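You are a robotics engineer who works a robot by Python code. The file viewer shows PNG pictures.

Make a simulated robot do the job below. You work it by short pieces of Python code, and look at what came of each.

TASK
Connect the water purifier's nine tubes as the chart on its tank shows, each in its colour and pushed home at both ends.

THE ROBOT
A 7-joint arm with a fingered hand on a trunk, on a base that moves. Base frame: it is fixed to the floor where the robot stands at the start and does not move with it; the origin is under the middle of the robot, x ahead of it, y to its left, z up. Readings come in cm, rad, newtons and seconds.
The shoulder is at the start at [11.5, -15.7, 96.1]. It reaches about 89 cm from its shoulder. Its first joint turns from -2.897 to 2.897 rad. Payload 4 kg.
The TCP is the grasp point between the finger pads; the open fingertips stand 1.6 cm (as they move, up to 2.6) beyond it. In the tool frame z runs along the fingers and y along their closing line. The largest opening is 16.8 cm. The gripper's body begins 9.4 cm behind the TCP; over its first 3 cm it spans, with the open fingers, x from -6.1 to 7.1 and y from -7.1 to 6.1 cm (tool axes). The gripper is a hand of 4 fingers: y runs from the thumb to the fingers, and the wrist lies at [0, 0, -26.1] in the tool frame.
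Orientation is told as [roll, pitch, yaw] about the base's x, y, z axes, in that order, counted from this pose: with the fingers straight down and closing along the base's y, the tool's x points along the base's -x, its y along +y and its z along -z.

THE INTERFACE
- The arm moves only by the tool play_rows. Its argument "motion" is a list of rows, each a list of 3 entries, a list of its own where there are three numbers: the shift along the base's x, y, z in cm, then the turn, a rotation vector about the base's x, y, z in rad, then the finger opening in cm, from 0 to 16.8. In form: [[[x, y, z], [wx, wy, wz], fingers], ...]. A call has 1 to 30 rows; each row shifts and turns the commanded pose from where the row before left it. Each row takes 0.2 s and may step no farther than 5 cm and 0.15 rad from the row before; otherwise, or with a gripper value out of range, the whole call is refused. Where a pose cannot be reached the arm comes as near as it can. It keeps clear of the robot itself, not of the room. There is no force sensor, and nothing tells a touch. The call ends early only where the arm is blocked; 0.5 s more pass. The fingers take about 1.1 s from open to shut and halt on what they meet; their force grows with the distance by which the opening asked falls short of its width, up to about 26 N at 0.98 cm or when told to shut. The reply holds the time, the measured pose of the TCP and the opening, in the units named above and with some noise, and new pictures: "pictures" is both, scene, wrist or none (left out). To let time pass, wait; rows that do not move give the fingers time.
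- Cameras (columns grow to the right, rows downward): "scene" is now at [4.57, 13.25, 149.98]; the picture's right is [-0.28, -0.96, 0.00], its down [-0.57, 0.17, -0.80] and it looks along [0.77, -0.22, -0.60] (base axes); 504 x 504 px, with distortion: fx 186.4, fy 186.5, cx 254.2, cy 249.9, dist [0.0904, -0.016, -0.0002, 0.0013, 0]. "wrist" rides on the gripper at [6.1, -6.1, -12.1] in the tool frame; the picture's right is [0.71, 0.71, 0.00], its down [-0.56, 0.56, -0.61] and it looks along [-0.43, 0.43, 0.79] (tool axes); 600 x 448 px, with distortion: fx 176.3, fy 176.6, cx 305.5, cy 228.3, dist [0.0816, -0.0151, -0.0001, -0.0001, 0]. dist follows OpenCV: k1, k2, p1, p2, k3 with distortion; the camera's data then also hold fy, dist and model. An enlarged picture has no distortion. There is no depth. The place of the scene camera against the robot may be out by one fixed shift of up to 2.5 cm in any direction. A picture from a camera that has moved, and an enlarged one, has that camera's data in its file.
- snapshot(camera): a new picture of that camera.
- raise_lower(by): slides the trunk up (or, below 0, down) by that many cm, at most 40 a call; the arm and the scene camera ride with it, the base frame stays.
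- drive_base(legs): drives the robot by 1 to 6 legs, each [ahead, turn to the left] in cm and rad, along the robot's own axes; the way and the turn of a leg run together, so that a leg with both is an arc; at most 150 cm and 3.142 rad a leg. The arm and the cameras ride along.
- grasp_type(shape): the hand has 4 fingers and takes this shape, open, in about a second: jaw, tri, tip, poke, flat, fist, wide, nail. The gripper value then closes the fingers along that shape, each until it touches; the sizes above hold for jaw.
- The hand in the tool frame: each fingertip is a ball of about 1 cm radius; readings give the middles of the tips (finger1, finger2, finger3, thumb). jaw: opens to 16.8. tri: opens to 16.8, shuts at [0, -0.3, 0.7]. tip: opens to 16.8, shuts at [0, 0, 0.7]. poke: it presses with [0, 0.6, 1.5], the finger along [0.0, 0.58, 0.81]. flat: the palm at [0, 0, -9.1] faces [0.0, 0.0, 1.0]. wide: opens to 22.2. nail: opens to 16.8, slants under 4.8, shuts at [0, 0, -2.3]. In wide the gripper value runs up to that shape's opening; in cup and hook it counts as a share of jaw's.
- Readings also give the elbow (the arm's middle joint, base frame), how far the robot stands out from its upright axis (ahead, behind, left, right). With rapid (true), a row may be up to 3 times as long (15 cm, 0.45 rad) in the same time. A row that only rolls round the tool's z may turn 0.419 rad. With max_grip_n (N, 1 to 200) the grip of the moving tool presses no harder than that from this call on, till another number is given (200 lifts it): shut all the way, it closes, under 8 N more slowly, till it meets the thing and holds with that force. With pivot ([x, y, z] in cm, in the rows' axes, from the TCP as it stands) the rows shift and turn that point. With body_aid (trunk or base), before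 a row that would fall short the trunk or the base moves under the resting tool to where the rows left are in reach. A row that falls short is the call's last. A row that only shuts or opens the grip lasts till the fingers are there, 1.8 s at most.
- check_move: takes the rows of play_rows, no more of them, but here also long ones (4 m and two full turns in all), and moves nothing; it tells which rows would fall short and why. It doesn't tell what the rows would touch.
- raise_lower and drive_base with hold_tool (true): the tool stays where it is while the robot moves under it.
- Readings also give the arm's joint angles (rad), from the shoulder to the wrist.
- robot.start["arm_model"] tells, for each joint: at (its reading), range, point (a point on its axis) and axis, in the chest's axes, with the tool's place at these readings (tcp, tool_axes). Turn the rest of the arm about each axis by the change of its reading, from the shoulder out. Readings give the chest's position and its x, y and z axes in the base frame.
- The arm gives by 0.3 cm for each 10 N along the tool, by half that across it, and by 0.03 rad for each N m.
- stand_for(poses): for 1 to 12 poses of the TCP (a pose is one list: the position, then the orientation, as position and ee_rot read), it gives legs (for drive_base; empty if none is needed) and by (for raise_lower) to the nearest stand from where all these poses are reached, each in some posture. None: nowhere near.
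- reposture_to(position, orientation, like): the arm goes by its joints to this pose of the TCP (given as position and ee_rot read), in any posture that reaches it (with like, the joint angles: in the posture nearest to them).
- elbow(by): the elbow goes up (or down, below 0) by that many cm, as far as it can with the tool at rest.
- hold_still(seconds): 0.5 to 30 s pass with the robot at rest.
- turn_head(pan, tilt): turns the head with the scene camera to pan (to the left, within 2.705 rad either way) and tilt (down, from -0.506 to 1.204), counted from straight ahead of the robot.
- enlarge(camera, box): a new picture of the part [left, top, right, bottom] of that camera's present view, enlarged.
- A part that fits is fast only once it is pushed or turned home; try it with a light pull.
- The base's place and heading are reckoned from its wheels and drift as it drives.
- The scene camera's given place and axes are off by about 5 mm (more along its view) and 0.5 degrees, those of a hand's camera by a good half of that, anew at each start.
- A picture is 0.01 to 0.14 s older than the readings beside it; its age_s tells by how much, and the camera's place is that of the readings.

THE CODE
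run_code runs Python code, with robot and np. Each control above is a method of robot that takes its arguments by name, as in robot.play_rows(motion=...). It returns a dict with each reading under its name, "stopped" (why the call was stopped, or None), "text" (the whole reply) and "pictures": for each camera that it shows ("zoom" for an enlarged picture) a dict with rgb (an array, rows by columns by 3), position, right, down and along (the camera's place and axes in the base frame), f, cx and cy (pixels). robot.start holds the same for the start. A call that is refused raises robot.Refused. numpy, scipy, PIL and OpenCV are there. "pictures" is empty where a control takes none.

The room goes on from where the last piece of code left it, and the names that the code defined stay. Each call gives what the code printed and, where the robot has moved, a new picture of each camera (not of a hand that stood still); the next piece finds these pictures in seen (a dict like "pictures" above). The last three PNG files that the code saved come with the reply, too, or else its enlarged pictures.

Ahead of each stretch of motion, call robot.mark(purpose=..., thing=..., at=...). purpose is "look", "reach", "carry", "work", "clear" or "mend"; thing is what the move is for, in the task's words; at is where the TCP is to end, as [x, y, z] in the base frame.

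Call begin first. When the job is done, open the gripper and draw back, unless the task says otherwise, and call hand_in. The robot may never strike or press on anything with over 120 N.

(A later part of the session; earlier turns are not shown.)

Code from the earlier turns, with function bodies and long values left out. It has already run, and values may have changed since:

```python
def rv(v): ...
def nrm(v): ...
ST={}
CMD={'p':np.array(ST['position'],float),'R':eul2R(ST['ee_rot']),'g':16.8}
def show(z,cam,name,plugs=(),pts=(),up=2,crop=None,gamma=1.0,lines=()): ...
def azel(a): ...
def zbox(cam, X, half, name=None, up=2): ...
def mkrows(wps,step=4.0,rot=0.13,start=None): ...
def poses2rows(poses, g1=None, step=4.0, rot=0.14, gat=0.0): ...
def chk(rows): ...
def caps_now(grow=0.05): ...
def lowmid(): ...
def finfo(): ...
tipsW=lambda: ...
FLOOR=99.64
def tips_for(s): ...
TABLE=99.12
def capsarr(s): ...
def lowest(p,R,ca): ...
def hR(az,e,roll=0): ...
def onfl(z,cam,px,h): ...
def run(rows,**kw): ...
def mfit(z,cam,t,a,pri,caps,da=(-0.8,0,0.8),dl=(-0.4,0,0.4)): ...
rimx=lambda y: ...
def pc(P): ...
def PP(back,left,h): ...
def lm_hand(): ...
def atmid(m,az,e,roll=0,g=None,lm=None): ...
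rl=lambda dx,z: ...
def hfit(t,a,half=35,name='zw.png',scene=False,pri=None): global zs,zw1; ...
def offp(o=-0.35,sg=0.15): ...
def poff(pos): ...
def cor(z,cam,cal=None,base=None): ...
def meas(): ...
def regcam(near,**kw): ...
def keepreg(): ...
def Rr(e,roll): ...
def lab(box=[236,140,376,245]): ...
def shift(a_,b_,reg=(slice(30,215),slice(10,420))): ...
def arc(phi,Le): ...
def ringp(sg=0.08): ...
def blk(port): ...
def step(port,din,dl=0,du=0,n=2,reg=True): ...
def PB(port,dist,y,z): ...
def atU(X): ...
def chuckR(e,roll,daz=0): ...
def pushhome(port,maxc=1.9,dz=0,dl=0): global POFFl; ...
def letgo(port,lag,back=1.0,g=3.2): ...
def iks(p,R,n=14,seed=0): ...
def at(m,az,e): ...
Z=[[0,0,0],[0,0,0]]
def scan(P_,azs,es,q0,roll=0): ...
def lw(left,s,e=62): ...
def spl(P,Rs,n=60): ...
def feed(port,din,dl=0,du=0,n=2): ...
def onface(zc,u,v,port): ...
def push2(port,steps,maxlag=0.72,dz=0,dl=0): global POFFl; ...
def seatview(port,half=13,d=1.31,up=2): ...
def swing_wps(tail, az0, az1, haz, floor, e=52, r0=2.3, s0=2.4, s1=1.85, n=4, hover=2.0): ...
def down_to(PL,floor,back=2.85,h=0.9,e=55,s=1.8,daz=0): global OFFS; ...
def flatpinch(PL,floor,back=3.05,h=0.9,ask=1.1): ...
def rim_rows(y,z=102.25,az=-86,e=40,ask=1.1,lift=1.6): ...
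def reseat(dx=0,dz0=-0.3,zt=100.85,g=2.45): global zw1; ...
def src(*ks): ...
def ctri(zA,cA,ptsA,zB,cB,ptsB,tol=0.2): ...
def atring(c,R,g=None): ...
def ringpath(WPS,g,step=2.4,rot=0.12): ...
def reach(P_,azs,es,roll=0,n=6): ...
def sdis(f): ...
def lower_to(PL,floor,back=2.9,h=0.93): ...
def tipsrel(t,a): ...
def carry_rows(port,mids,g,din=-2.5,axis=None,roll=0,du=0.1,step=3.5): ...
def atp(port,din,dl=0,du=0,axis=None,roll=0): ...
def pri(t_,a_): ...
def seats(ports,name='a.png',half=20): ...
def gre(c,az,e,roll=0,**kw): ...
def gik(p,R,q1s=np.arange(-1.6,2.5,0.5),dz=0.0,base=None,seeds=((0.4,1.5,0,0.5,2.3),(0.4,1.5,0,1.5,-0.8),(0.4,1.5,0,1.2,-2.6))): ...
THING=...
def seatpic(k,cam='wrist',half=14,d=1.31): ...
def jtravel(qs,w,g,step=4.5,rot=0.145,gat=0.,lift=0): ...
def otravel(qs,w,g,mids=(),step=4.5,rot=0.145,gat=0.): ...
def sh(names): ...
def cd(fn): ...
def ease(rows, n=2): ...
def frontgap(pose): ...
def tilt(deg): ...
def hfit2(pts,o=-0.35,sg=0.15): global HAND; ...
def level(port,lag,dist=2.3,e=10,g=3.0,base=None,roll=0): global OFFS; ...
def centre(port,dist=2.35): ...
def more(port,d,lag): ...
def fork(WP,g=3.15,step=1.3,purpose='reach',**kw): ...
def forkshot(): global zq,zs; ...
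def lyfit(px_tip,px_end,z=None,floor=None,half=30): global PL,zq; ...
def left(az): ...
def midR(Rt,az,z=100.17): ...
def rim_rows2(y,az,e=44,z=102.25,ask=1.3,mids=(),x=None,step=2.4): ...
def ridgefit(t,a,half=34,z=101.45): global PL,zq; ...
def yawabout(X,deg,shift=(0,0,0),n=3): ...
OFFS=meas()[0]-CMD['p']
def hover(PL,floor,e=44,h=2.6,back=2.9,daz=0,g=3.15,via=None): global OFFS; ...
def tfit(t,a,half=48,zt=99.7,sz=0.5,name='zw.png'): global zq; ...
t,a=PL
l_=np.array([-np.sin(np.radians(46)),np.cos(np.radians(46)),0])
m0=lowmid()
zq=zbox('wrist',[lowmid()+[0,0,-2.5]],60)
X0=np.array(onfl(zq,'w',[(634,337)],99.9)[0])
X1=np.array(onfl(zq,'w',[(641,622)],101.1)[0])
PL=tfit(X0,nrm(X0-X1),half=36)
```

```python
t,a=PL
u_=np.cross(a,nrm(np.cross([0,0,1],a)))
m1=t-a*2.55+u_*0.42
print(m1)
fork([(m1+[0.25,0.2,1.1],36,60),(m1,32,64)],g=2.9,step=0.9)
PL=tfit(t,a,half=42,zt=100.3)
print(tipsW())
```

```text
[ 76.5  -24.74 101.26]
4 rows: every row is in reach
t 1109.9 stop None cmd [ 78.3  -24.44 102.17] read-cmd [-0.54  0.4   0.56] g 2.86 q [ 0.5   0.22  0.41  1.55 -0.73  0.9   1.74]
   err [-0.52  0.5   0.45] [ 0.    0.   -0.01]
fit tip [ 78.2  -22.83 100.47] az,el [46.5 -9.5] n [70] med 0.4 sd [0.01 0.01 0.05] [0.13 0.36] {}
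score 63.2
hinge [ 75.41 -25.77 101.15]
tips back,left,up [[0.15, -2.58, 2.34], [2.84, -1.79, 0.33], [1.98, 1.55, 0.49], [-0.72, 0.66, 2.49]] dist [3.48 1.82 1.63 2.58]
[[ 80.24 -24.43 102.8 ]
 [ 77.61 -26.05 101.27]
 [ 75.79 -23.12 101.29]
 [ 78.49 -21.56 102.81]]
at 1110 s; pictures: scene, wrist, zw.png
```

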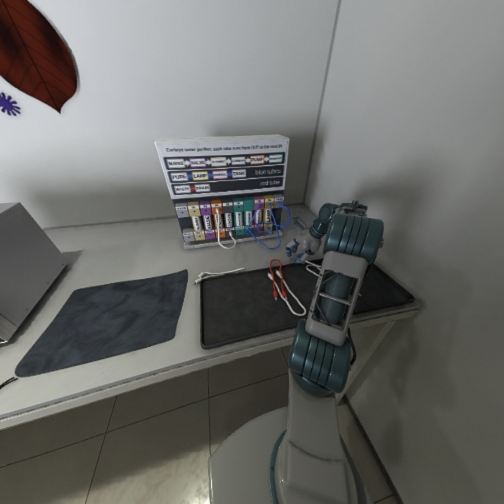

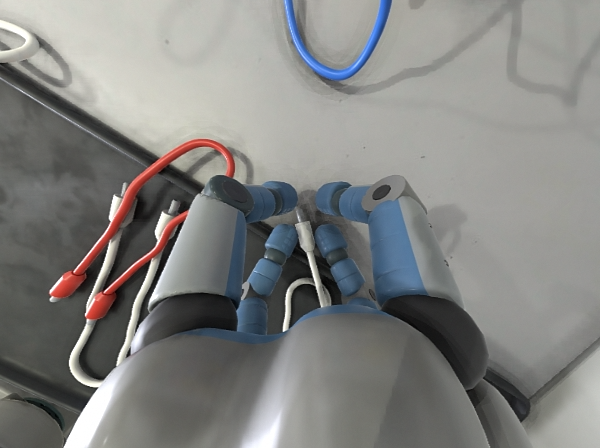

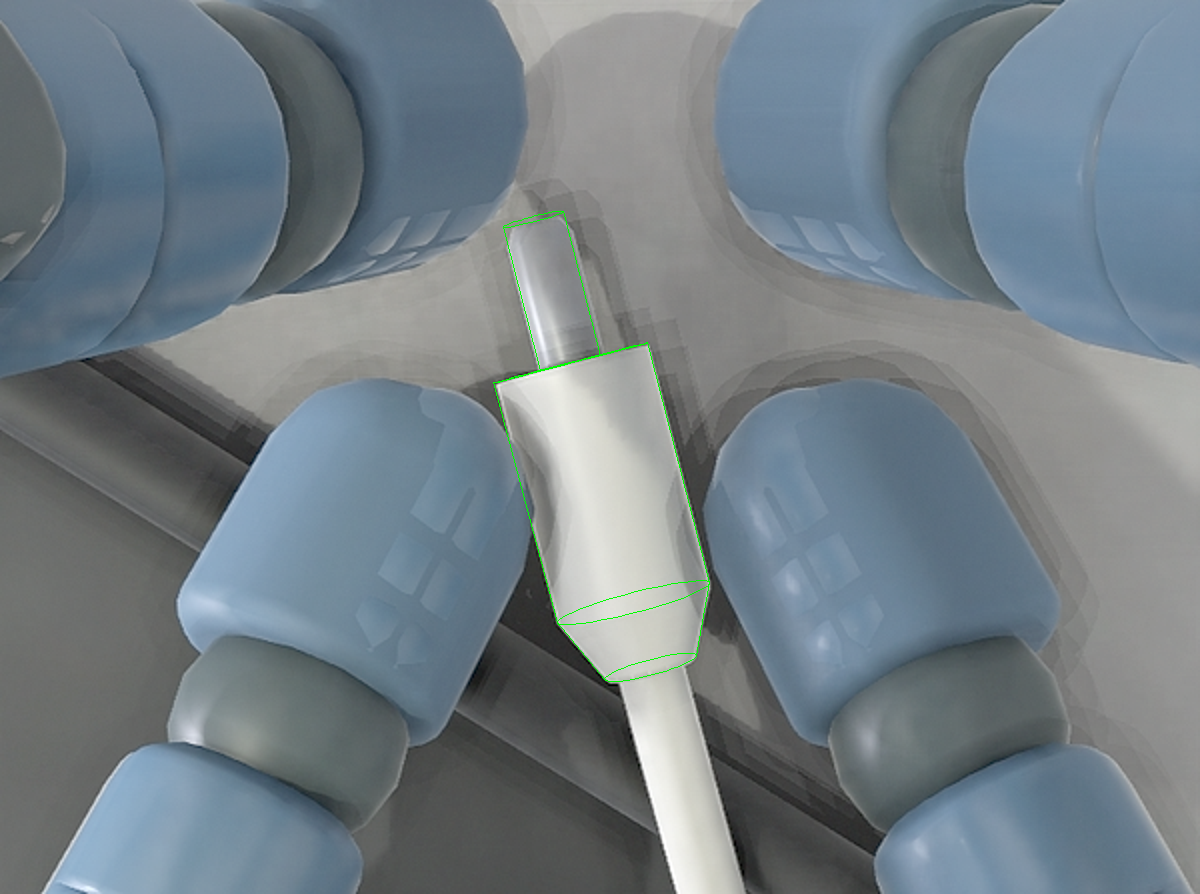

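```python
pre=[[[-0.15,-0.1,-0.22],[0,0,0],2.0],Z+[1.3],Z+[1.3]]
mv=[[0.5,0.2,0.3],[1.4,0.4,0.3],[1.9,0.3,0.1],[1.6,0.1,0],[0.8,0,0],[-0.4,-0.1,-0.1],[-0.9,-0.3,-0.2],[-0.6,-0.2,-0.1]]
rows=pre+[[d,[0,0,0],1.3] for d in mv]
robot.mark(purpose='carry',thing=THING,at=(CMD['p']+np.sum([r[0] for r in rows],0)).tolist())
run(rows,max_grip_n=8)
finfo(); print(lowmid())
zw1=zbox('wrist',[lowmid()],60); show(zw1,'w','zw.png',gamma=0.6)
```

```text
t 1112.7 stop None cmd [ 82.45 -24.14 102.25] read-cmd [-0.71  0.35  0.49] g 1.35 q [ 0.49  0.18  0.56  1.33 -0.77  0.94  1.85]
   err [-0.47  0.27  0.28] [ 0.    0.   -0.01]
g 1.35 tips(u,w,z): cam side [ 1.12 -1.09  0.6 ] [1.09 1.1  0.72] far side [-1.13 -1.15  0.68] [-1.05  1.18  0.68] z world [102.47 101.42 101.46 102.36]
[ 81.4  -24.2  101.44]
at 1113 s; pictures: scene, wrist, zw.png
```

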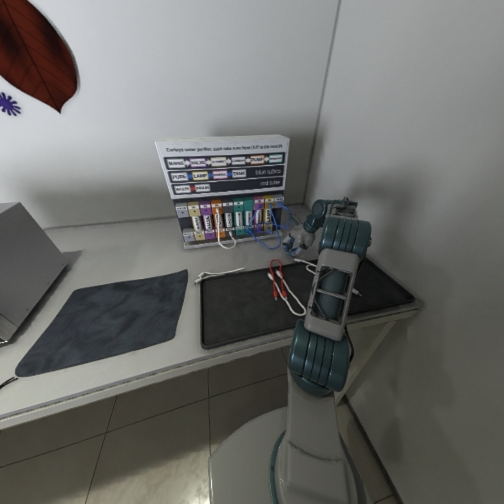

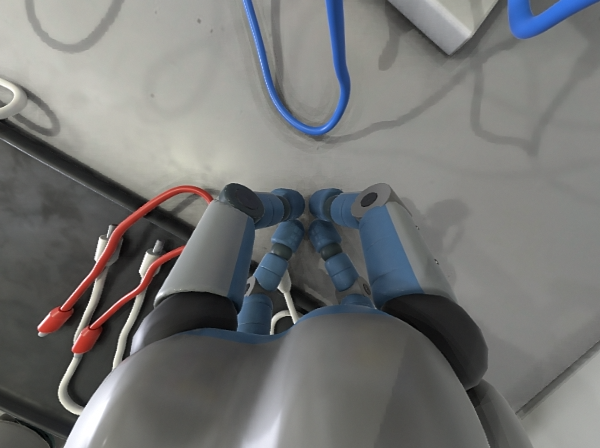

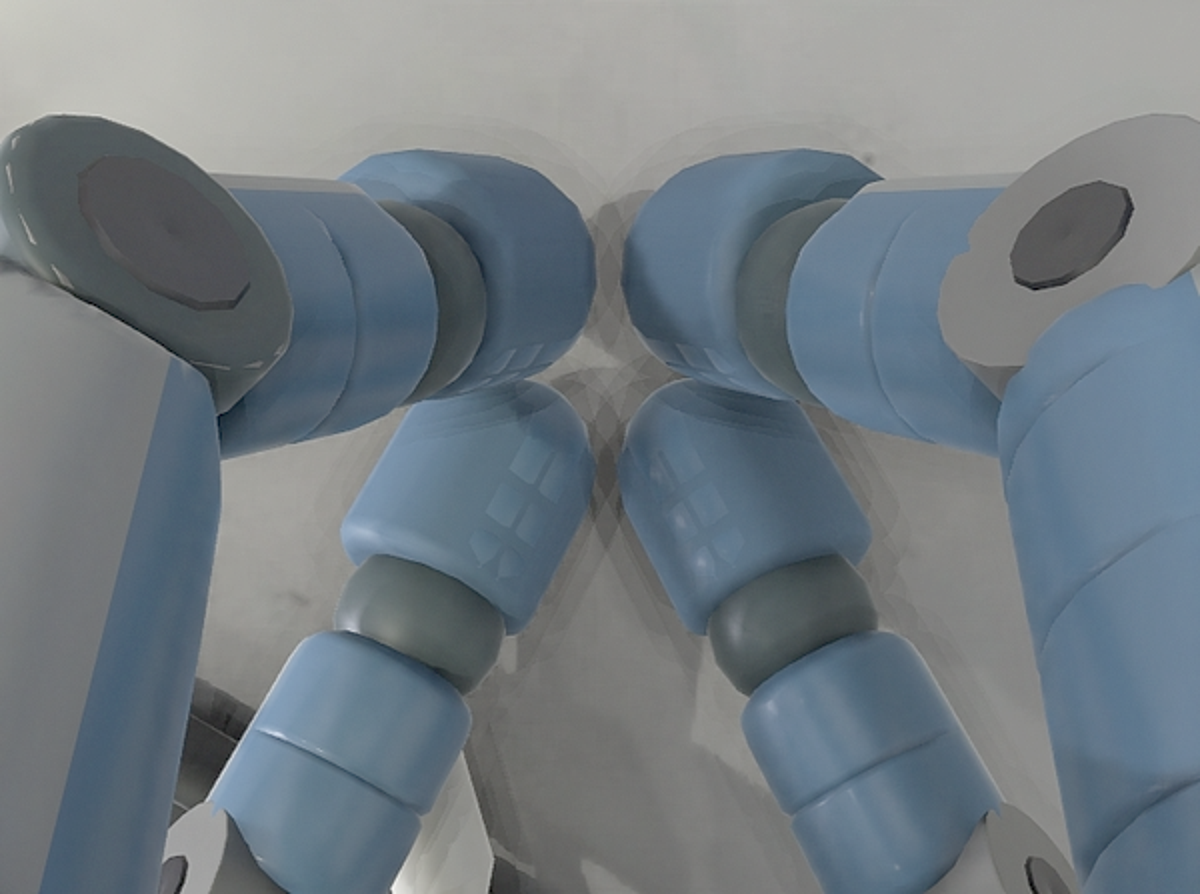

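```python
w=robot.snapshot(camera='wrist')['pictures']['wrist']
zq=zbox('wrist',[np.array([76.5,-24.5,100.8])],50); show(zq,'w','a.png',gamma=0.6)
m0=lowmid()
fork([(m0+[-0.8,0,1.6],35,61),(np.array([76.0,-24.6,104.0]),46,52)],g=3.2,step=1.6,purpose='mend')
zq=zbox('wrist',[lowmid()+[0,0,-2.5]],60); show(zq,'w','zw.png',gamma=0.6)
```

```text
5 rows: every row is in reach
t 1115.0 stop None cmd [ 77.03 -24.66 104.74] read-cmd [-0.5   0.47  0.4 ] g 3.17 q [ 0.66  0.2   0.56  1.37 -1.2   0.86  1.8 ]
   err [-0.44  0.56  0.39] [ 0.    0.01 -0.01]
at 1115 s; pictures: scene, wrist, a.png, zw.png
```

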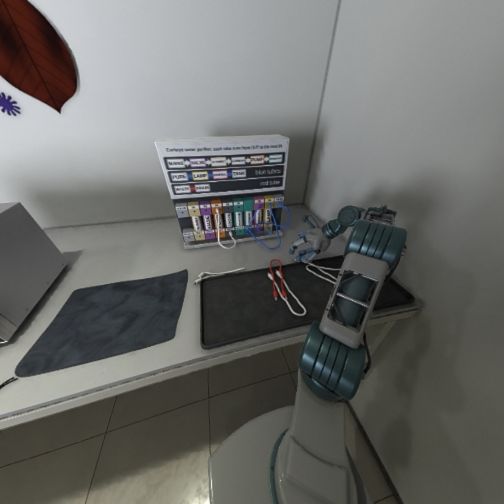

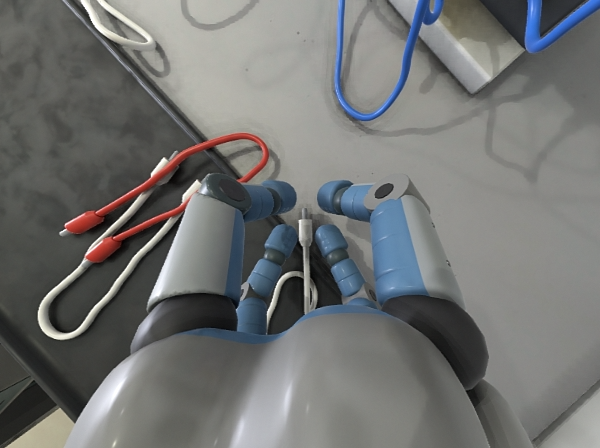

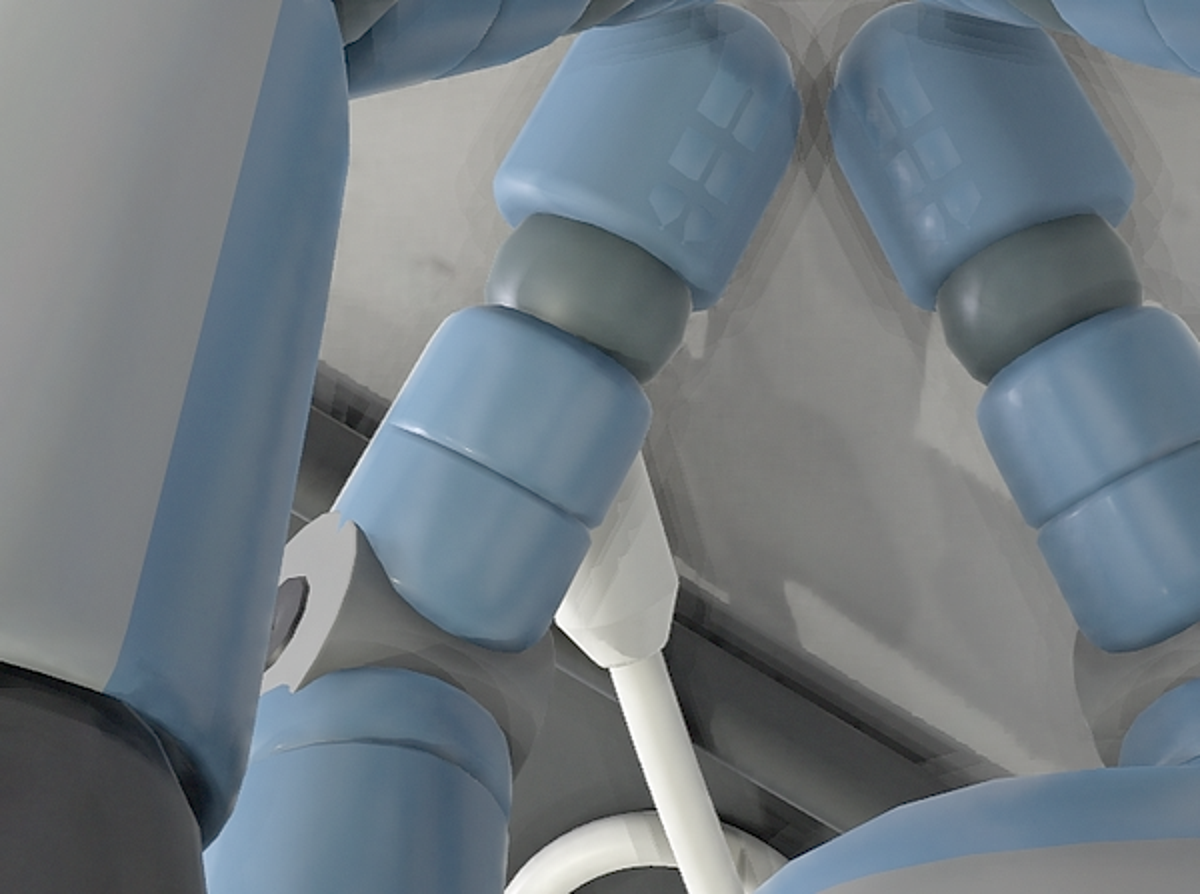

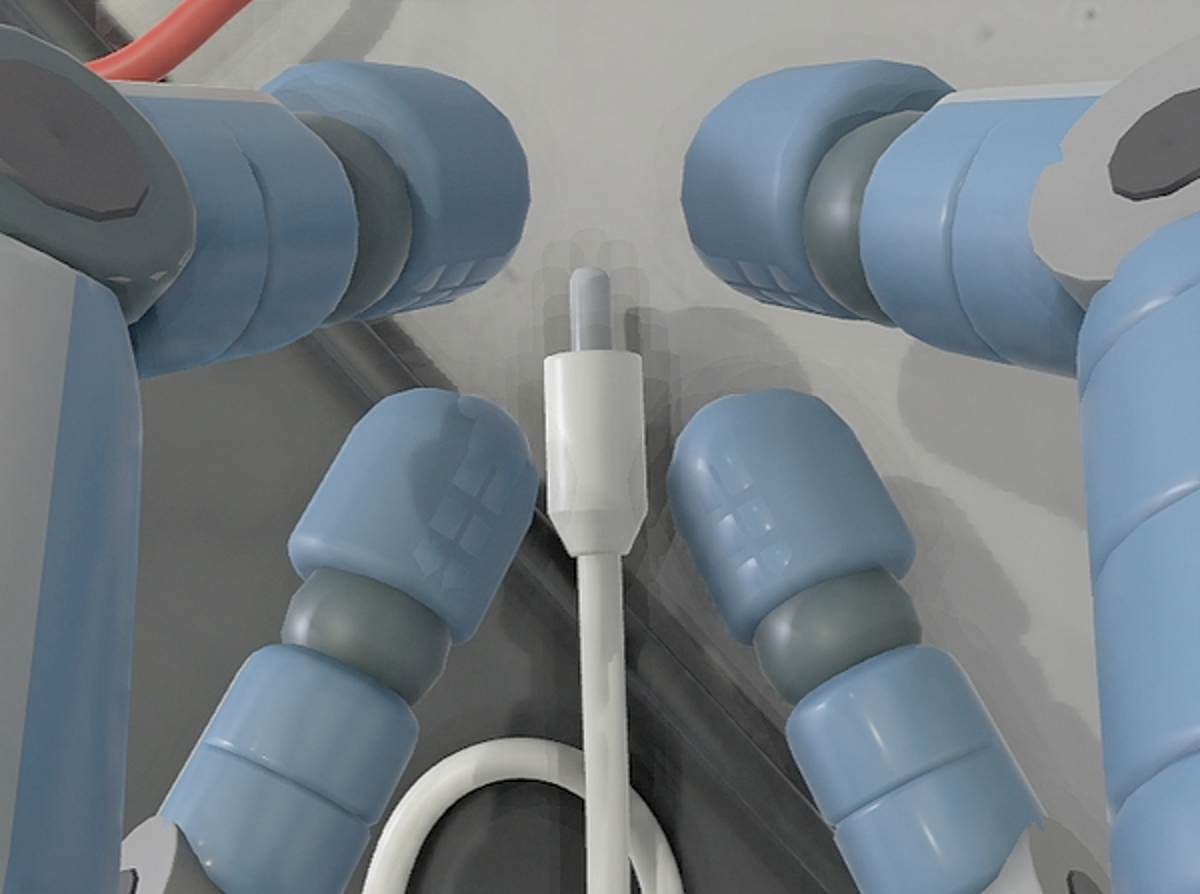

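```python
X0=np.array(onfl(zq,'w',[(590,269)],100.35)[0]); X1=np.array(onfl(zq,'w',[(599,553)],101.15)[0])
PL=tfit(X0,nrm(X0-X1),half=36,zt=100.3)
cd(capsarr); cd(lowest); cd(caps_now)
c=capsarr(2.9); print(type(c), np.shape(c[0]) if isinstance(c,tuple) else np.shape(c))
print(c)
```

```text
fit tip [ 77.64 -22.76 100.63] az,el [47.8 -9. ] n [70] med 0.4 sd [0.01 0.01 0.04] [0.13 0.6 ] {}
score 61.3
hinge [ 74.92 -25.76 101.27]
tips back,left,up [[0.83, -1.96, 5.04], [3.15, -1.83, 2.34], [3.02, 1.61, 2.45], [0.65, 1.53, 5.07]] dist [5.4  2.97 2.93 5.29]
capsarr: handcaps tips_for s call1 call1 ->c; np .array c get_iter x swap2 list0 swap2 get_iter for_iter7 ->x, x; 0 [] list_append2 jump_backward9 end_for ; swap2 ->x; call1 np .array c get_iter x swap2 list0 swap2 get_iter for_iter13 ->x, x; 1 [] x 0 [] - list_append2 jump_backward15 end_for ; swap2 ->x; call1 np .array c get_iter x swap2 list0 swap2 get_iter for_iter7 ->x, x; 2 [] list_append2 jump_backward9 end_for ; swap2 ->x; call1 tuple3 return_value swap2 ; swap2 ->x; reraise0 swap2 ; swap2 ->x; reraise0 swap2 ; swap2 ->x; reraise0
lowest: ca unpack_sequence3 ->A, D; ->r; np .r_ p, A R .T @ + None None slice2 2 tuple2 [] r - p, A D + R .T @ + None None slice2 2 tuple2 [] r - tuple2 [] ->z, z; .min call0 0.11 + return_value
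caps_now: meas call0 unpack_sequence2 ->p, R; handcaps ST 'fingertips' [] p, R grow call4 return_value
<class 'tuple'> (16, 3)
(array([[ 4.1 ,  0.  ,  0.7 ],
       [ 4.64,  0.  , -0.61],
       [ 6.27,  0.  , -4.55],
       [ 6.27,  0.  , -4.55],
       [ 0.  ,  4.1 ,  0.7 ],
       [ 0.  ,  4.64, -0.61],
       [ 0.  ,  6.27, -4.55],
       [ 0.  ,  6.27, -4.55],
       [-4.1 ,  0.  ,  0.7 ],
       [-4.64,  0.  , -0.61],
       [-6.27,  0.  , -4.55],
       [-6.27,  0.  , -4.55],
       [ 0.  , -4.1 ,  0.7 ],
       [ 0.  , -4.64, -0.61],
       [ 0.  , -6.27, -4.55],
       [ 0.  , -6.27, -4.55]]), array([[ 0.54,  0.  , -1.31],
       [ 1.62,  0.  , -3.94],
       [ 0.  ,  0.  ,  0.  ],
       [-1.77,  0.  , -5.45],
       [ 0.  ,  0.54, -1.31],
       [ 0.  ,  1.62, -3.94],
       [ 0.  ,  0.  ,  0.  ],
       [ 0.  , -1.77, -5.45],
       [-0.54,  0.  , -1.31],
       [-1.62,  0.  , -3.94],
       [ 0.  ,  0.  ,  0.  ],
       [ 1.77,  0.  , -5.45],
       [ 0.  , -0.54, -1.31],
       [ 0.  , -1.62, -3.94],
       [ 0.  ,  0.  ,  0.  ],
       [ 0.  ,  1.77, -5.45]]), array([1.08, 0.92, 1.4 , 1.2 , 1.08, 0.92, 1.4 , 1.2 , 1.08, 0.92, 1.4 , 1.2 , 1.08, 0.92, 1.4 , 1.2 ]))
at 1115 s; pictures: zw.png
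```

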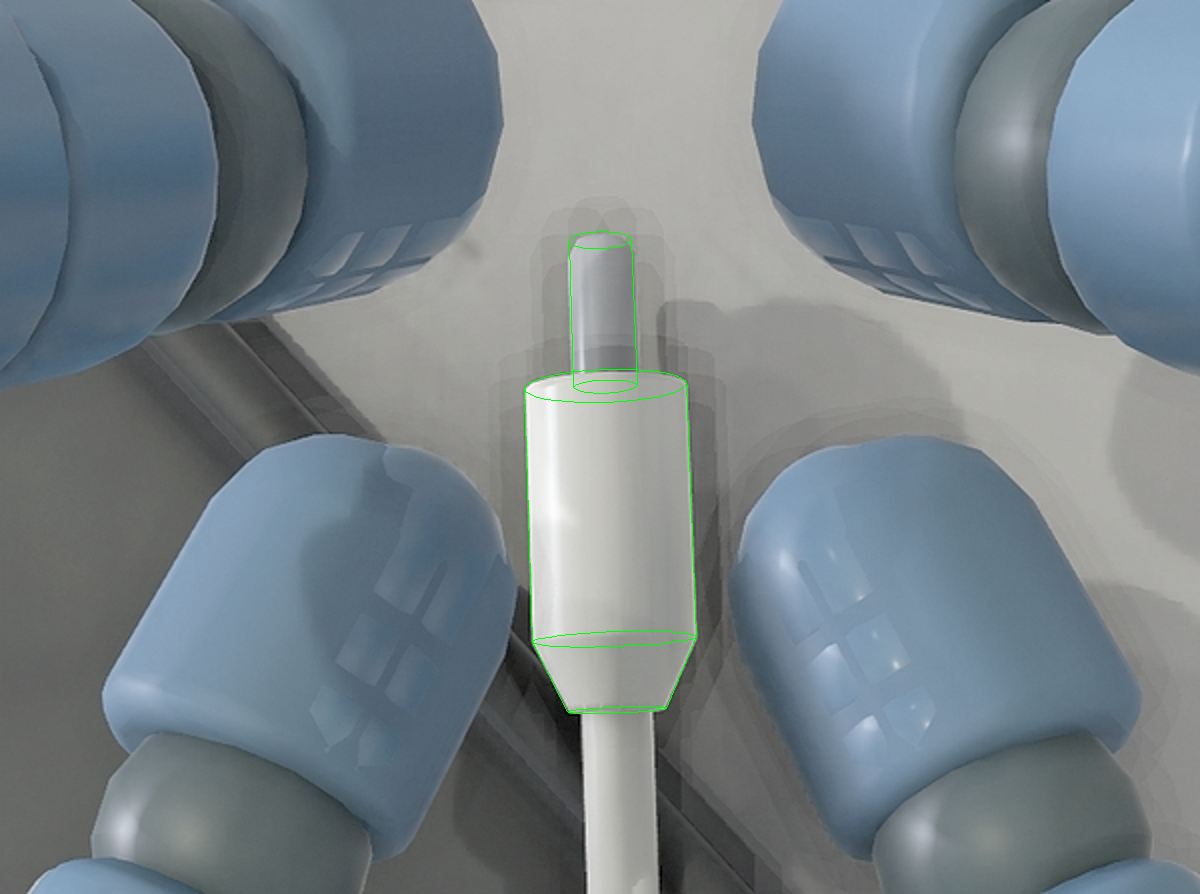

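```python
def rpose(m,az,e,roll,g,lm=None):
    ah=np.array([np.cos(np.radians(az)),np.sin(np.radians(az)),0])
    R=rv(ah*np.radians(roll))@hR(az,e)
    if lm is None:
        s=(g/2+1)*0.5*1.0
        lm=np.array([-s,s,0.68])
    return np.array(m)-R@lm-OFFS,R,g
t,a=PL
print(lm_hand())
OFFS=meas()[0]-CMD['p']; print(OFFS)
m1=t-a*2.55; m1[2]=100.98
w0=rpose(m1+[0,0,1.3],47,53,20,2.9); w1=rpose(m1,47,54,27,2.9)
rows=mkrows([w0+(1.2,),w1+(0.55,)],rot=0.12)
c=chk(rows)
if 'every row' in c['text']:
    robot.mark(purpose='reach',thing=THING,at=w1[0].tolist())
    run(rows,max_grip_n=8)
    PL=tfit(t,a,half=42,zt=100.6)
    print(tipsW())
```

```text
[-1.24  1.29  0.71]
[-0.44  0.56  0.39]
6 rows: would fall short: row 2, 3, 4, 5, 6 (row 2: joint 5 at its end (1 is at the shoulder); short by 0.5 cm and 0.122 rad; no clear posture reaches the last pose from here; it does with the base 30.0 cm ahead and 0.0 to the left; it do
at 1115 s; pictures: scene, wrist
```

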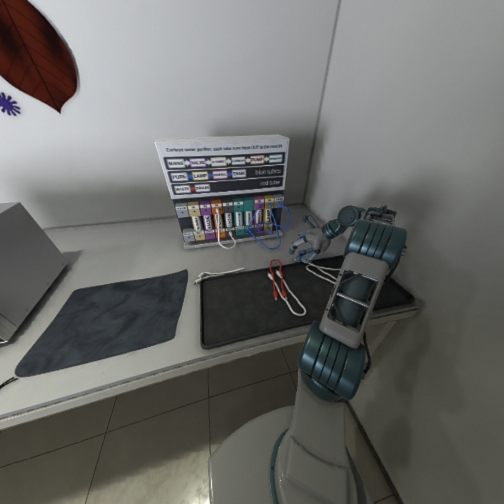

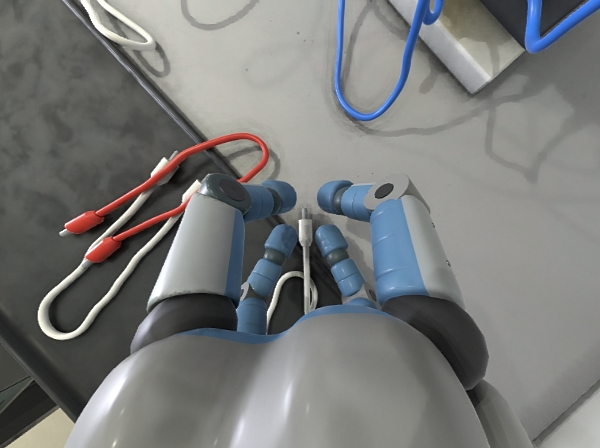

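```python
def capsg(g):
    return capsarr((g/2+1)*0.5*np.sqrt(2)) if False else None
cd(tips_for)
print(np.array(ST['fingertips']))
for s in (1.0,1.7): print(s,capsarr(s)[0][[0,4]])
```

```text
tips_for: s np .sqrt 2 call1 * ->r, r; 0 0.7 list3 0 r 0.7 list3 r unary_negative 0 0.7 list3 0 r unary_negative 0.7 list3 list4 return_value
[[ 2.49  0.02  0.58]
 [-0.04  2.53  0.73]
 [-2.44  0.06  0.69]
 [ 0.03 -2.47  0.63]]
1.0 [[1.41 0.   0.7 ]
 [0.   1.41 0.7 ]]
1.7 [[2.4 0.  0.7]
 [0.  2.4 0.7]]
at 1115 s; pictures: none, as the robot has not moved
```

```python
t,a=PL
l_=nrm(np.cross([0,0,1],a)); u_=np.cross(a,l_)
def clearance(p,R,s):
    A,D,r=capsarr(s); r=r-0.15
    S=np.linspace(0,1,8)[:,None,None]
    X=(A[None]+S*D[None])@R.T+p; rr=np.broadcast_to(r,X.shape[:2])
    xr=np.vectorize(rimx)(X[...,1])+0.14
    dr=np.hypot(X[...,0]-xr,np.maximum(X[...,2]-100.3,0))-0.45-rr
    dt=X[...,2]-rr-np.where(X[...,0]>xr,TABLE,FLOOR+0.6)
    return min(dr.min(),dt.min())
res=[]
for az in (30,38,47):
  for e in (36,44,52,60):
    for roll in (0,8,15,22):
      ah=np.array([np.cos(np.radians(az)),np.sin(np.radians(az)),0])
      R=rv(ah*np.radians(roll))@hR(az,e)
      out=[]
      for back in (2.2,2.7,3.2):
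        for du in np.arange(-0.3,1.0,0.05):
            m=t-a*back+u_*du
            s=1.45
            p=m-R@np.array([-s/2**.5,s/2**.5,0.68])
            if clearance(p,R,s)>0: break
        out.append(round(du,2))
      o=gik(p,R)
      res.append((az,e,roll,out,'%.2f'%o[0][0] if o else 'x'))
for r in res:
    if r[-1]!='x': print(r)
```

```text
(30, 36, 0, [np.float64(0.6), np.float64(0.55), np.float64(0.55)], '0.59')
(30, 36, 8, [np.float64(0.6), np.float64(0.35), np.float64(0.35)], '0.47')
(30, 36, 15, [np.float64(0.95), np.float64(0.85), np.float64(0.7)], '0.35')
(30, 36, 22, [np.float64(0.95), np.float64(0.95), np.float64(0.95)], '0.23')
(30, 44, 0, [np.float64(0.45), np.float64(0.5), np.float64(0.5)], '0.67')
(30, 44, 8, [np.float64(0.2), np.float64(0.25), np.float64(0.3)], '0.52')
(30, 44, 15, [np.float64(0.45), np.float64(0.25), np.float64(0.25)], '0.36')
(30, 44, 22, [np.float64(0.95), np.float64(0.8), np.float64(0.6)], '0.14')
(30, 52, 0, [np.float64(0.35), np.float64(0.4), np.float64(0.5)], '0.75')
(30, 52, 8, [np.float64(0.15), np.float64(0.2), np.float64(0.3)], '0.53')
(30, 52, 15, [np.float64(-0.1), np.float64(-0.0), np.float64(0.1)], '0.32')
(30, 52, 22, [np.float64(0.35), np.float64(0.2), np.float64(0.15)], '0.03')
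(30, 60, 0, [np.float64(0.3), np.float64(0.4), np.float64(0.5)], '0.82')
(30, 60, 8, [np.float64(0.05), np.float64(0.15), np.float64(0.3)], '0.55')
(30, 60, 15, [np.float64(-0.15), np.float64(-0.0), np.float64(0.1)], '0.23')
(38, 36, 0, [np.float64(0.6), np.float64(0.6), np.float64(0.55)], '0.43')
(38, 36, 8, [np.float64(0.7), np.float64(0.65), np.float64(0.55)], '0.30')
(38, 36, 15, [np.float64(0.95), np.float64(0.95), np.float64(0.95)], '0.14')
(38, 44, 0, [np.float64(0.5), np.float64(0.5), np.float64(0.55)], '0.52')
(38, 44, 8, [np.float64(0.25), np.float64(0.3), np.float64(0.35)], '0.33')
(38, 44, 15, [np.float64(0.4), np.float64(0.4), np.float64(0.35)], '0.12')
(38, 52, 0, [np.float64(0.45), np.float64(0.5), np.float64(0.55)], '0.59')
(38, 52, 8, [np.float64(0.2), np.float64(0.3), np.float64(0.35)], '0.34')
(38, 52, 15, [np.float64(-0.0), np.float64(0.1), np.float64(0.15)], '0.04')
(38, 60, 0, [np.float64(0.35), np.float64(0.5), np.float64(0.55)], '0.66')
(38, 60, 8, [np.float64(0.15), np.float64(0.3), np.float64(0.35)], '0.36')
(47, 36, 0, [np.float64(0.65), np.float64(0.6), np.float64(0.55)], '0.23')
(47, 36, 8, [np.float64(0.4), np.float64(0.4), np.float64(0.45)], '0.02')
(47, 44, 0, [np.float64(0.55), np.float64(0.55), np.float64(0.6)], '0.29')
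(47, 44, 8, [np.float64(0.3), np.float64(0.35), np.float64(0.35)], '0.05')
(47, 52, 0, [np.float64(0.5), np.float64(0.55), np.float64(0.6)], '0.38')
(47, 52, 8, [np.float64(0.25), np.float64(0.35), np.float64(0.4)], '0.03')
(47, 60, 0, [np.float64(0.45), np.float64(0.55), np.float64(0.6)], '0.49')
at 1115 s; pictures: none, as the robot has not moved
```

```python
az_,e_,ro=34,54,15
ah=np.array([np.cos(np.radians(az_)),np.sin(np.radians(az_)),0]); R=rv(ah*np.radians(ro))@hR(az_,e_)
for s in (1.7,1.5,1.3):
    for du in np.arange(-0.4,1.0,0.05):
        m=t-a*2.95+u_*du; p=m-R@np.array([-s/2**.5,s/2**.5,0.68])
        if clearance(p,R,s)>0: break
    print(s,round(du,2))
m1=t-a*2.95+u_*0.18
lm=np.array([-1.2,1.2,0.68])
w0=rpose(m1+[0,0,1.2],38,53,11,2.95,lm); w1=rpose(m1,az_,e_,ro,2.95,lm)
rows=mkrows([w0+(1.2,),w1+(0.5,)],rot=0.12)
c=chk(rows)
if 'every row' in c['text']:
    robot.mark(purpose='reach',thing=THING,at=w1[0].tolist())
    run(rows,max_grip_n=8)
    PL=tfit(t,a,half=42,zt=100.6)
    print(tipsW())
```

```text
1.7 0.1
1.5 0.1
1.3 0.1
5 rows: every row is in reach
t 1116.3 stop None cmd [ 77.17 -25.24 102.37] read-cmd [-0.56  0.39  0.43] g 2.86 q [ 0.71  0.14  0.75  1.16 -1.35  0.9   2.25]
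   err [-0.59  0.43  0.36] [-0.    0.01 -0.01]
fit tip [ 77.43 -22.8  100.5 ] az,el [48.3 -8.2] n [55] med 0.45 sd [0.01 0.01 0.05] [0.25 0.63] {}
score 48.2
hinge [ 74.73 -25.84 101.09]
tips back,left,up [[1.09, -2.91, 2.11], [3.29, -1.64, -0.22], [2.69, 1.39, 0.96], [0.4, 0.27, 3.06]] dist [3.59 1.66 1.69 3.07]
[[ 79.09 -25.32 102.74]
 [ 76.47 -26.35 100.75]
 [ 74.72 -23.76 101.84]
 [ 77.26 -22.59 103.59]]
at 1117 s; pictures: scene, wrist, zw.png
```

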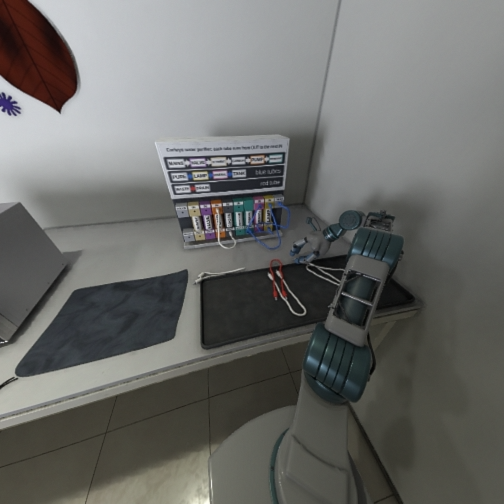

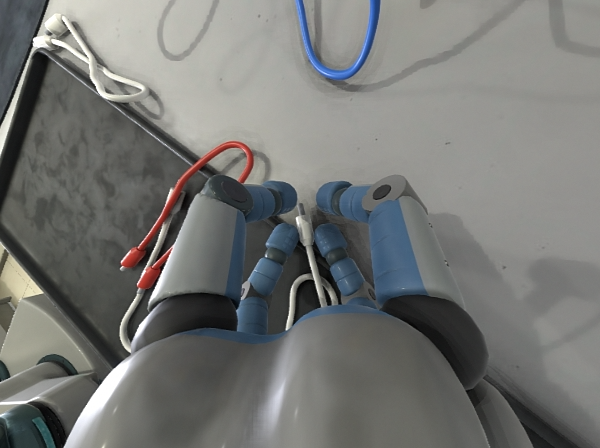

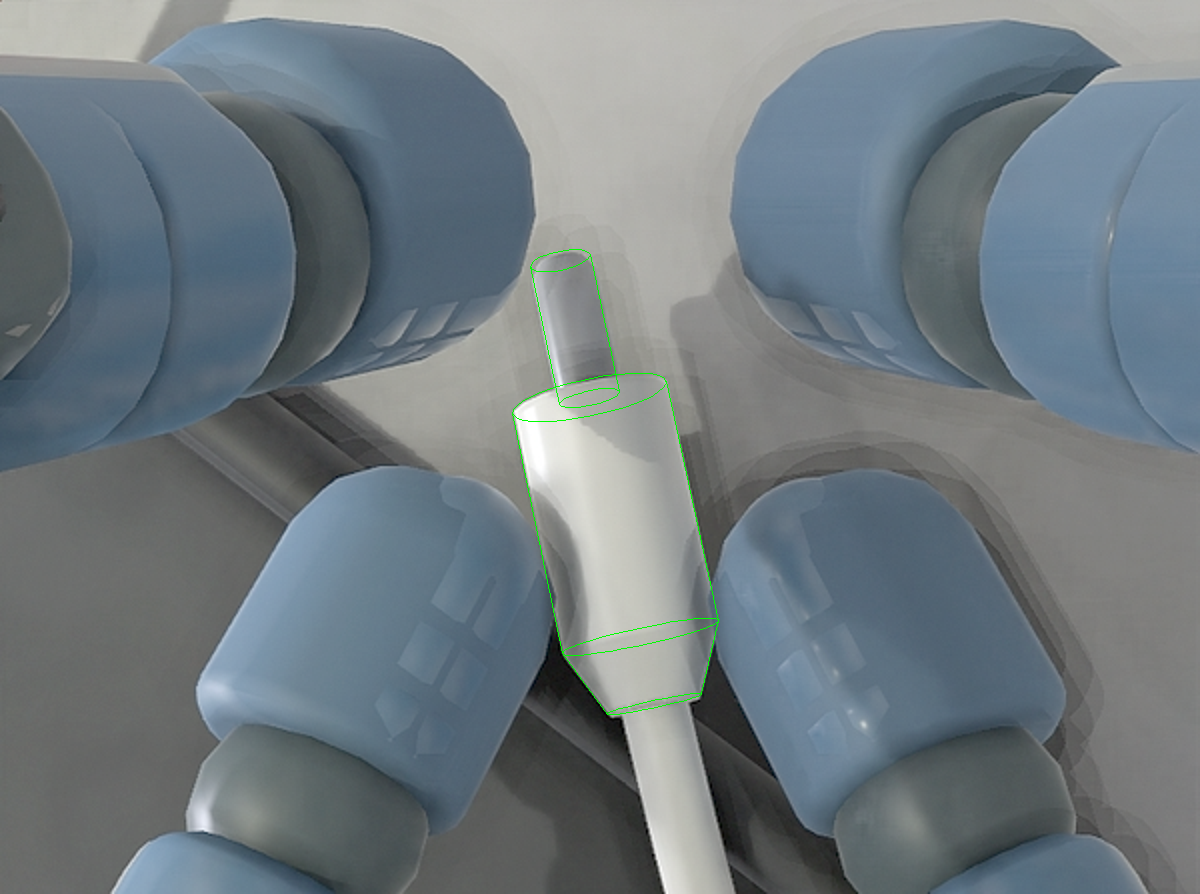

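```python
robot.mark(purpose='reach',thing=THING,at=(CMD['p']+[0,0,-0.45]).tolist())
run([[[-0.03,0.03,-0.3],[0,0,0],2.5],[[-0.05,-0.03,-0.17],[0,0,0],1.3],Z+[1.3]],max_grip_n=8,quiet=True)
finfo()
if ST['gripper_width']>1.65:
    lm=lm_hand()
    m0=lowmid()
    WP=[rpose(m0+[0.7,0.4,0.45],34,54,13,1.3,lm),rpose([79,-24,101.9],35,53,6,1.3,lm),rpose([81.9,-23.1,101.7],36,52,1,1.3,lm)]
    rows=poses2rows(spl([CMD['p']]+[w[0] for w in WP],[CMD['R']]+[w[1] for w in WP]),None,step=1.5,rot=0.1)
    rows=ease(rows,1)
    d=np.array([-2.4,-1.2,-0.55])
    rows+=[[(d*f).tolist(),[0,0,0],1.3] for f in (0.2,0.35,0.3,0.15)]
    for r_ in rows: r_[2]=1.3
    robot.mark(purpose='carry',thing=THING,at=(WP[-1][0]+d).tolist())
    run(rows,max_grip_n=8)
    finfo(); print(lowmid())
zw1=zbox('wrist',[lowmid()],60); show(zw1,'w','zw.png',gamma=0.6)
```

```text
g 2.41 tips(u,w,z): cam side [ 0.84 -0.8   0.25] [0.96 0.99 0.34] far side [-1.27 -1.39  0.53] [-1.22  1.26  0.39] z world [102.4  100.84 101.67 102.86]
t 1121.3 stop None cmd [ 80.48 -24.42 101.89] read-cmd [-0.61  0.39  0.6 ] g 1.29 q [ 0.58  0.22  0.54  1.49 -0.96  0.74  1.76]
   err [-0.59  0.41  0.67] [ 0.01  0.01 -0.01]
g 1.29 tips(u,w,z): cam side [ 1.01 -1.05  0.56] [1.01 1.05 0.68] far side [-1.06 -1.    0.61] [-1.09  1.    0.63] z world [102.7  101.4  101.42 102.66]
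[ 79.49 -24.23 101.41]
at 1121 s; pictures: scene, wrist, zw.png
```

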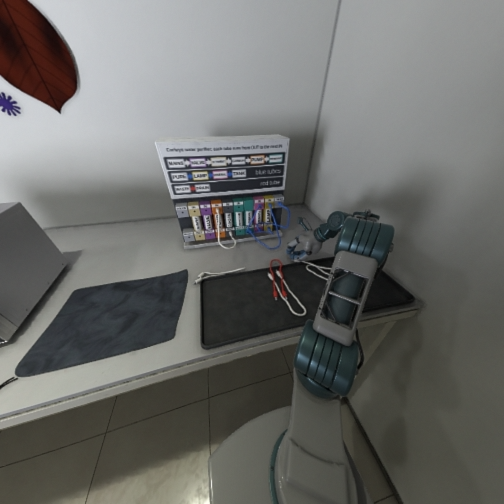

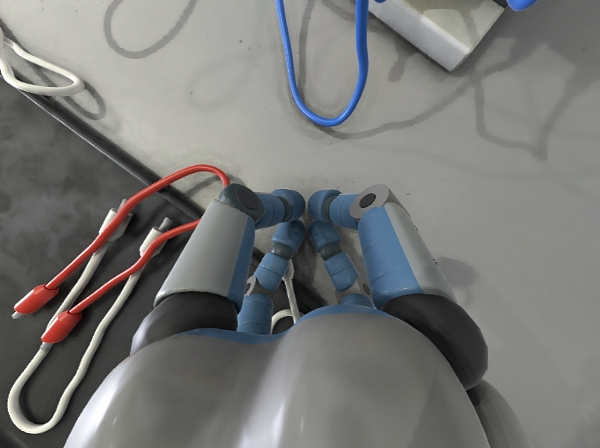

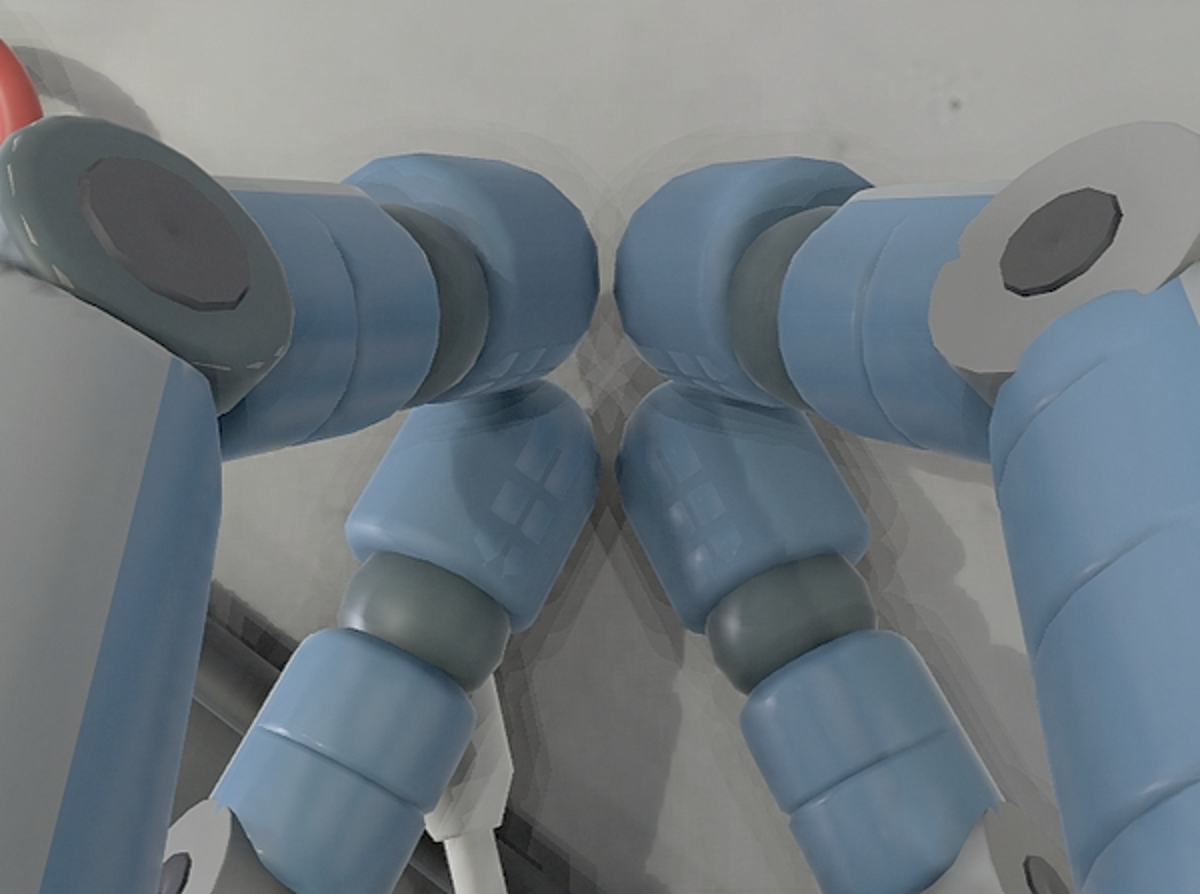

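```python
z=robot.enlarge(camera='scene',box=[285,235,385,335])['pictures']['zoom']
show(z,'s','a.png',gamma=0.6)
```

```text
at 1121 s; pictures: a.png
```

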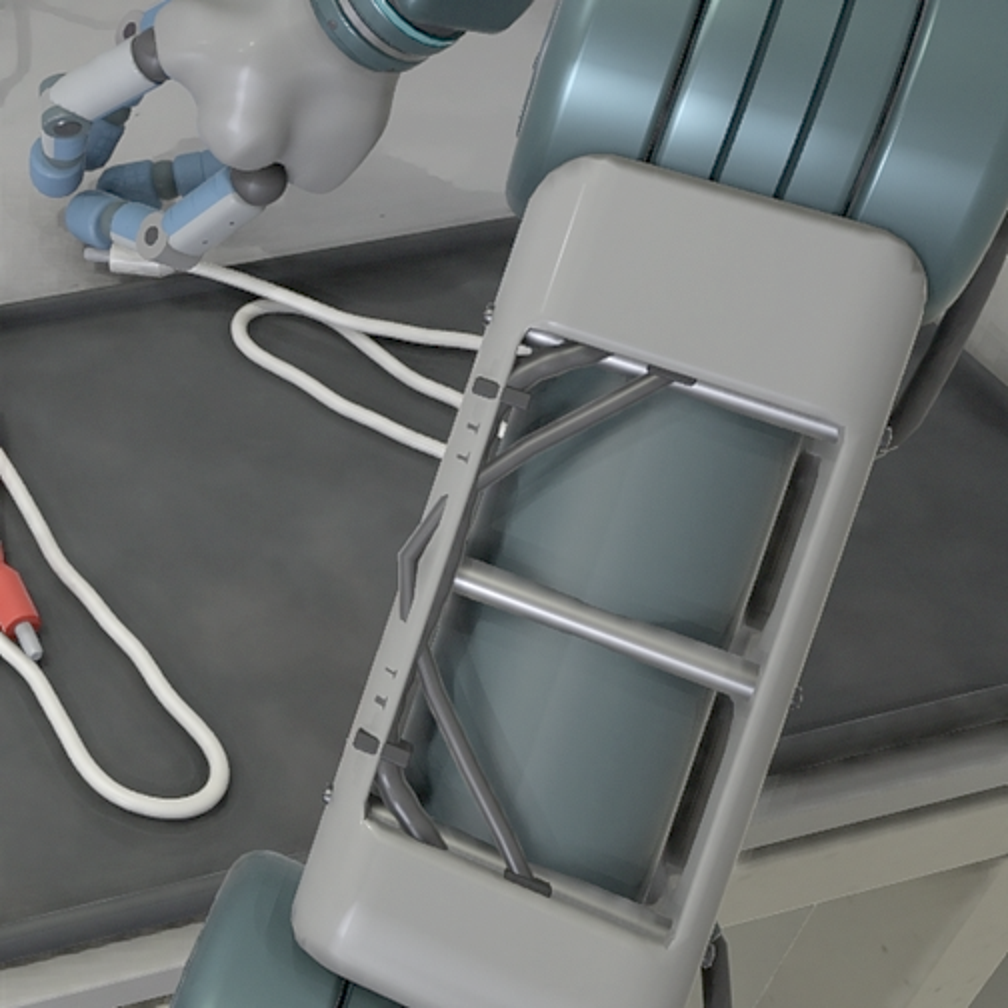

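```python
m0=lowmid()
fork([(m0+[-0.7,0,1.3],37,52),(np.array([76.6,-24.4,103.6]),40,52)],g=3.2,step=1.6,purpose='mend')
zq=zbox('wrist',[lowmid()+[0,0,-2.5]],60); show(zq,'w','a.png',gamma=0.6)
PL=tfit(np.array([78.2,-22.4,100.5]),PL[1],half=40,zt=100.4)
```

```text
3 rows: every row is in reach
t 1122.5 stop None cmd [ 77.39 -24.66 104.36] read-cmd [-0.53  0.28  0.74] g 3.27 q [ 0.63  0.22  0.48  1.51 -1.07  0.8   1.76]
   err [-0.5   0.35  0.57] [ 0.    0.01 -0.01]
fit tip [ 77.51 -22.46 100.68] az,el [48.4 -8.3] n [57] med 0.49 sd [0.01 0.01 0.07] [0.17 0.96] {}
score 48.9
hinge [ 74.81 -25.51 101.27]
tips back,left,up [[1.01, -2.79, 4.77], [3.36, -2.31, 2.15], [2.95, 1.16, 2.3], [0.49, 0.68, 4.77]] dist [5.53 3.16 2.57 4.82]
at 1122 s; pictures: scene, wrist, a.png, zw.png
```

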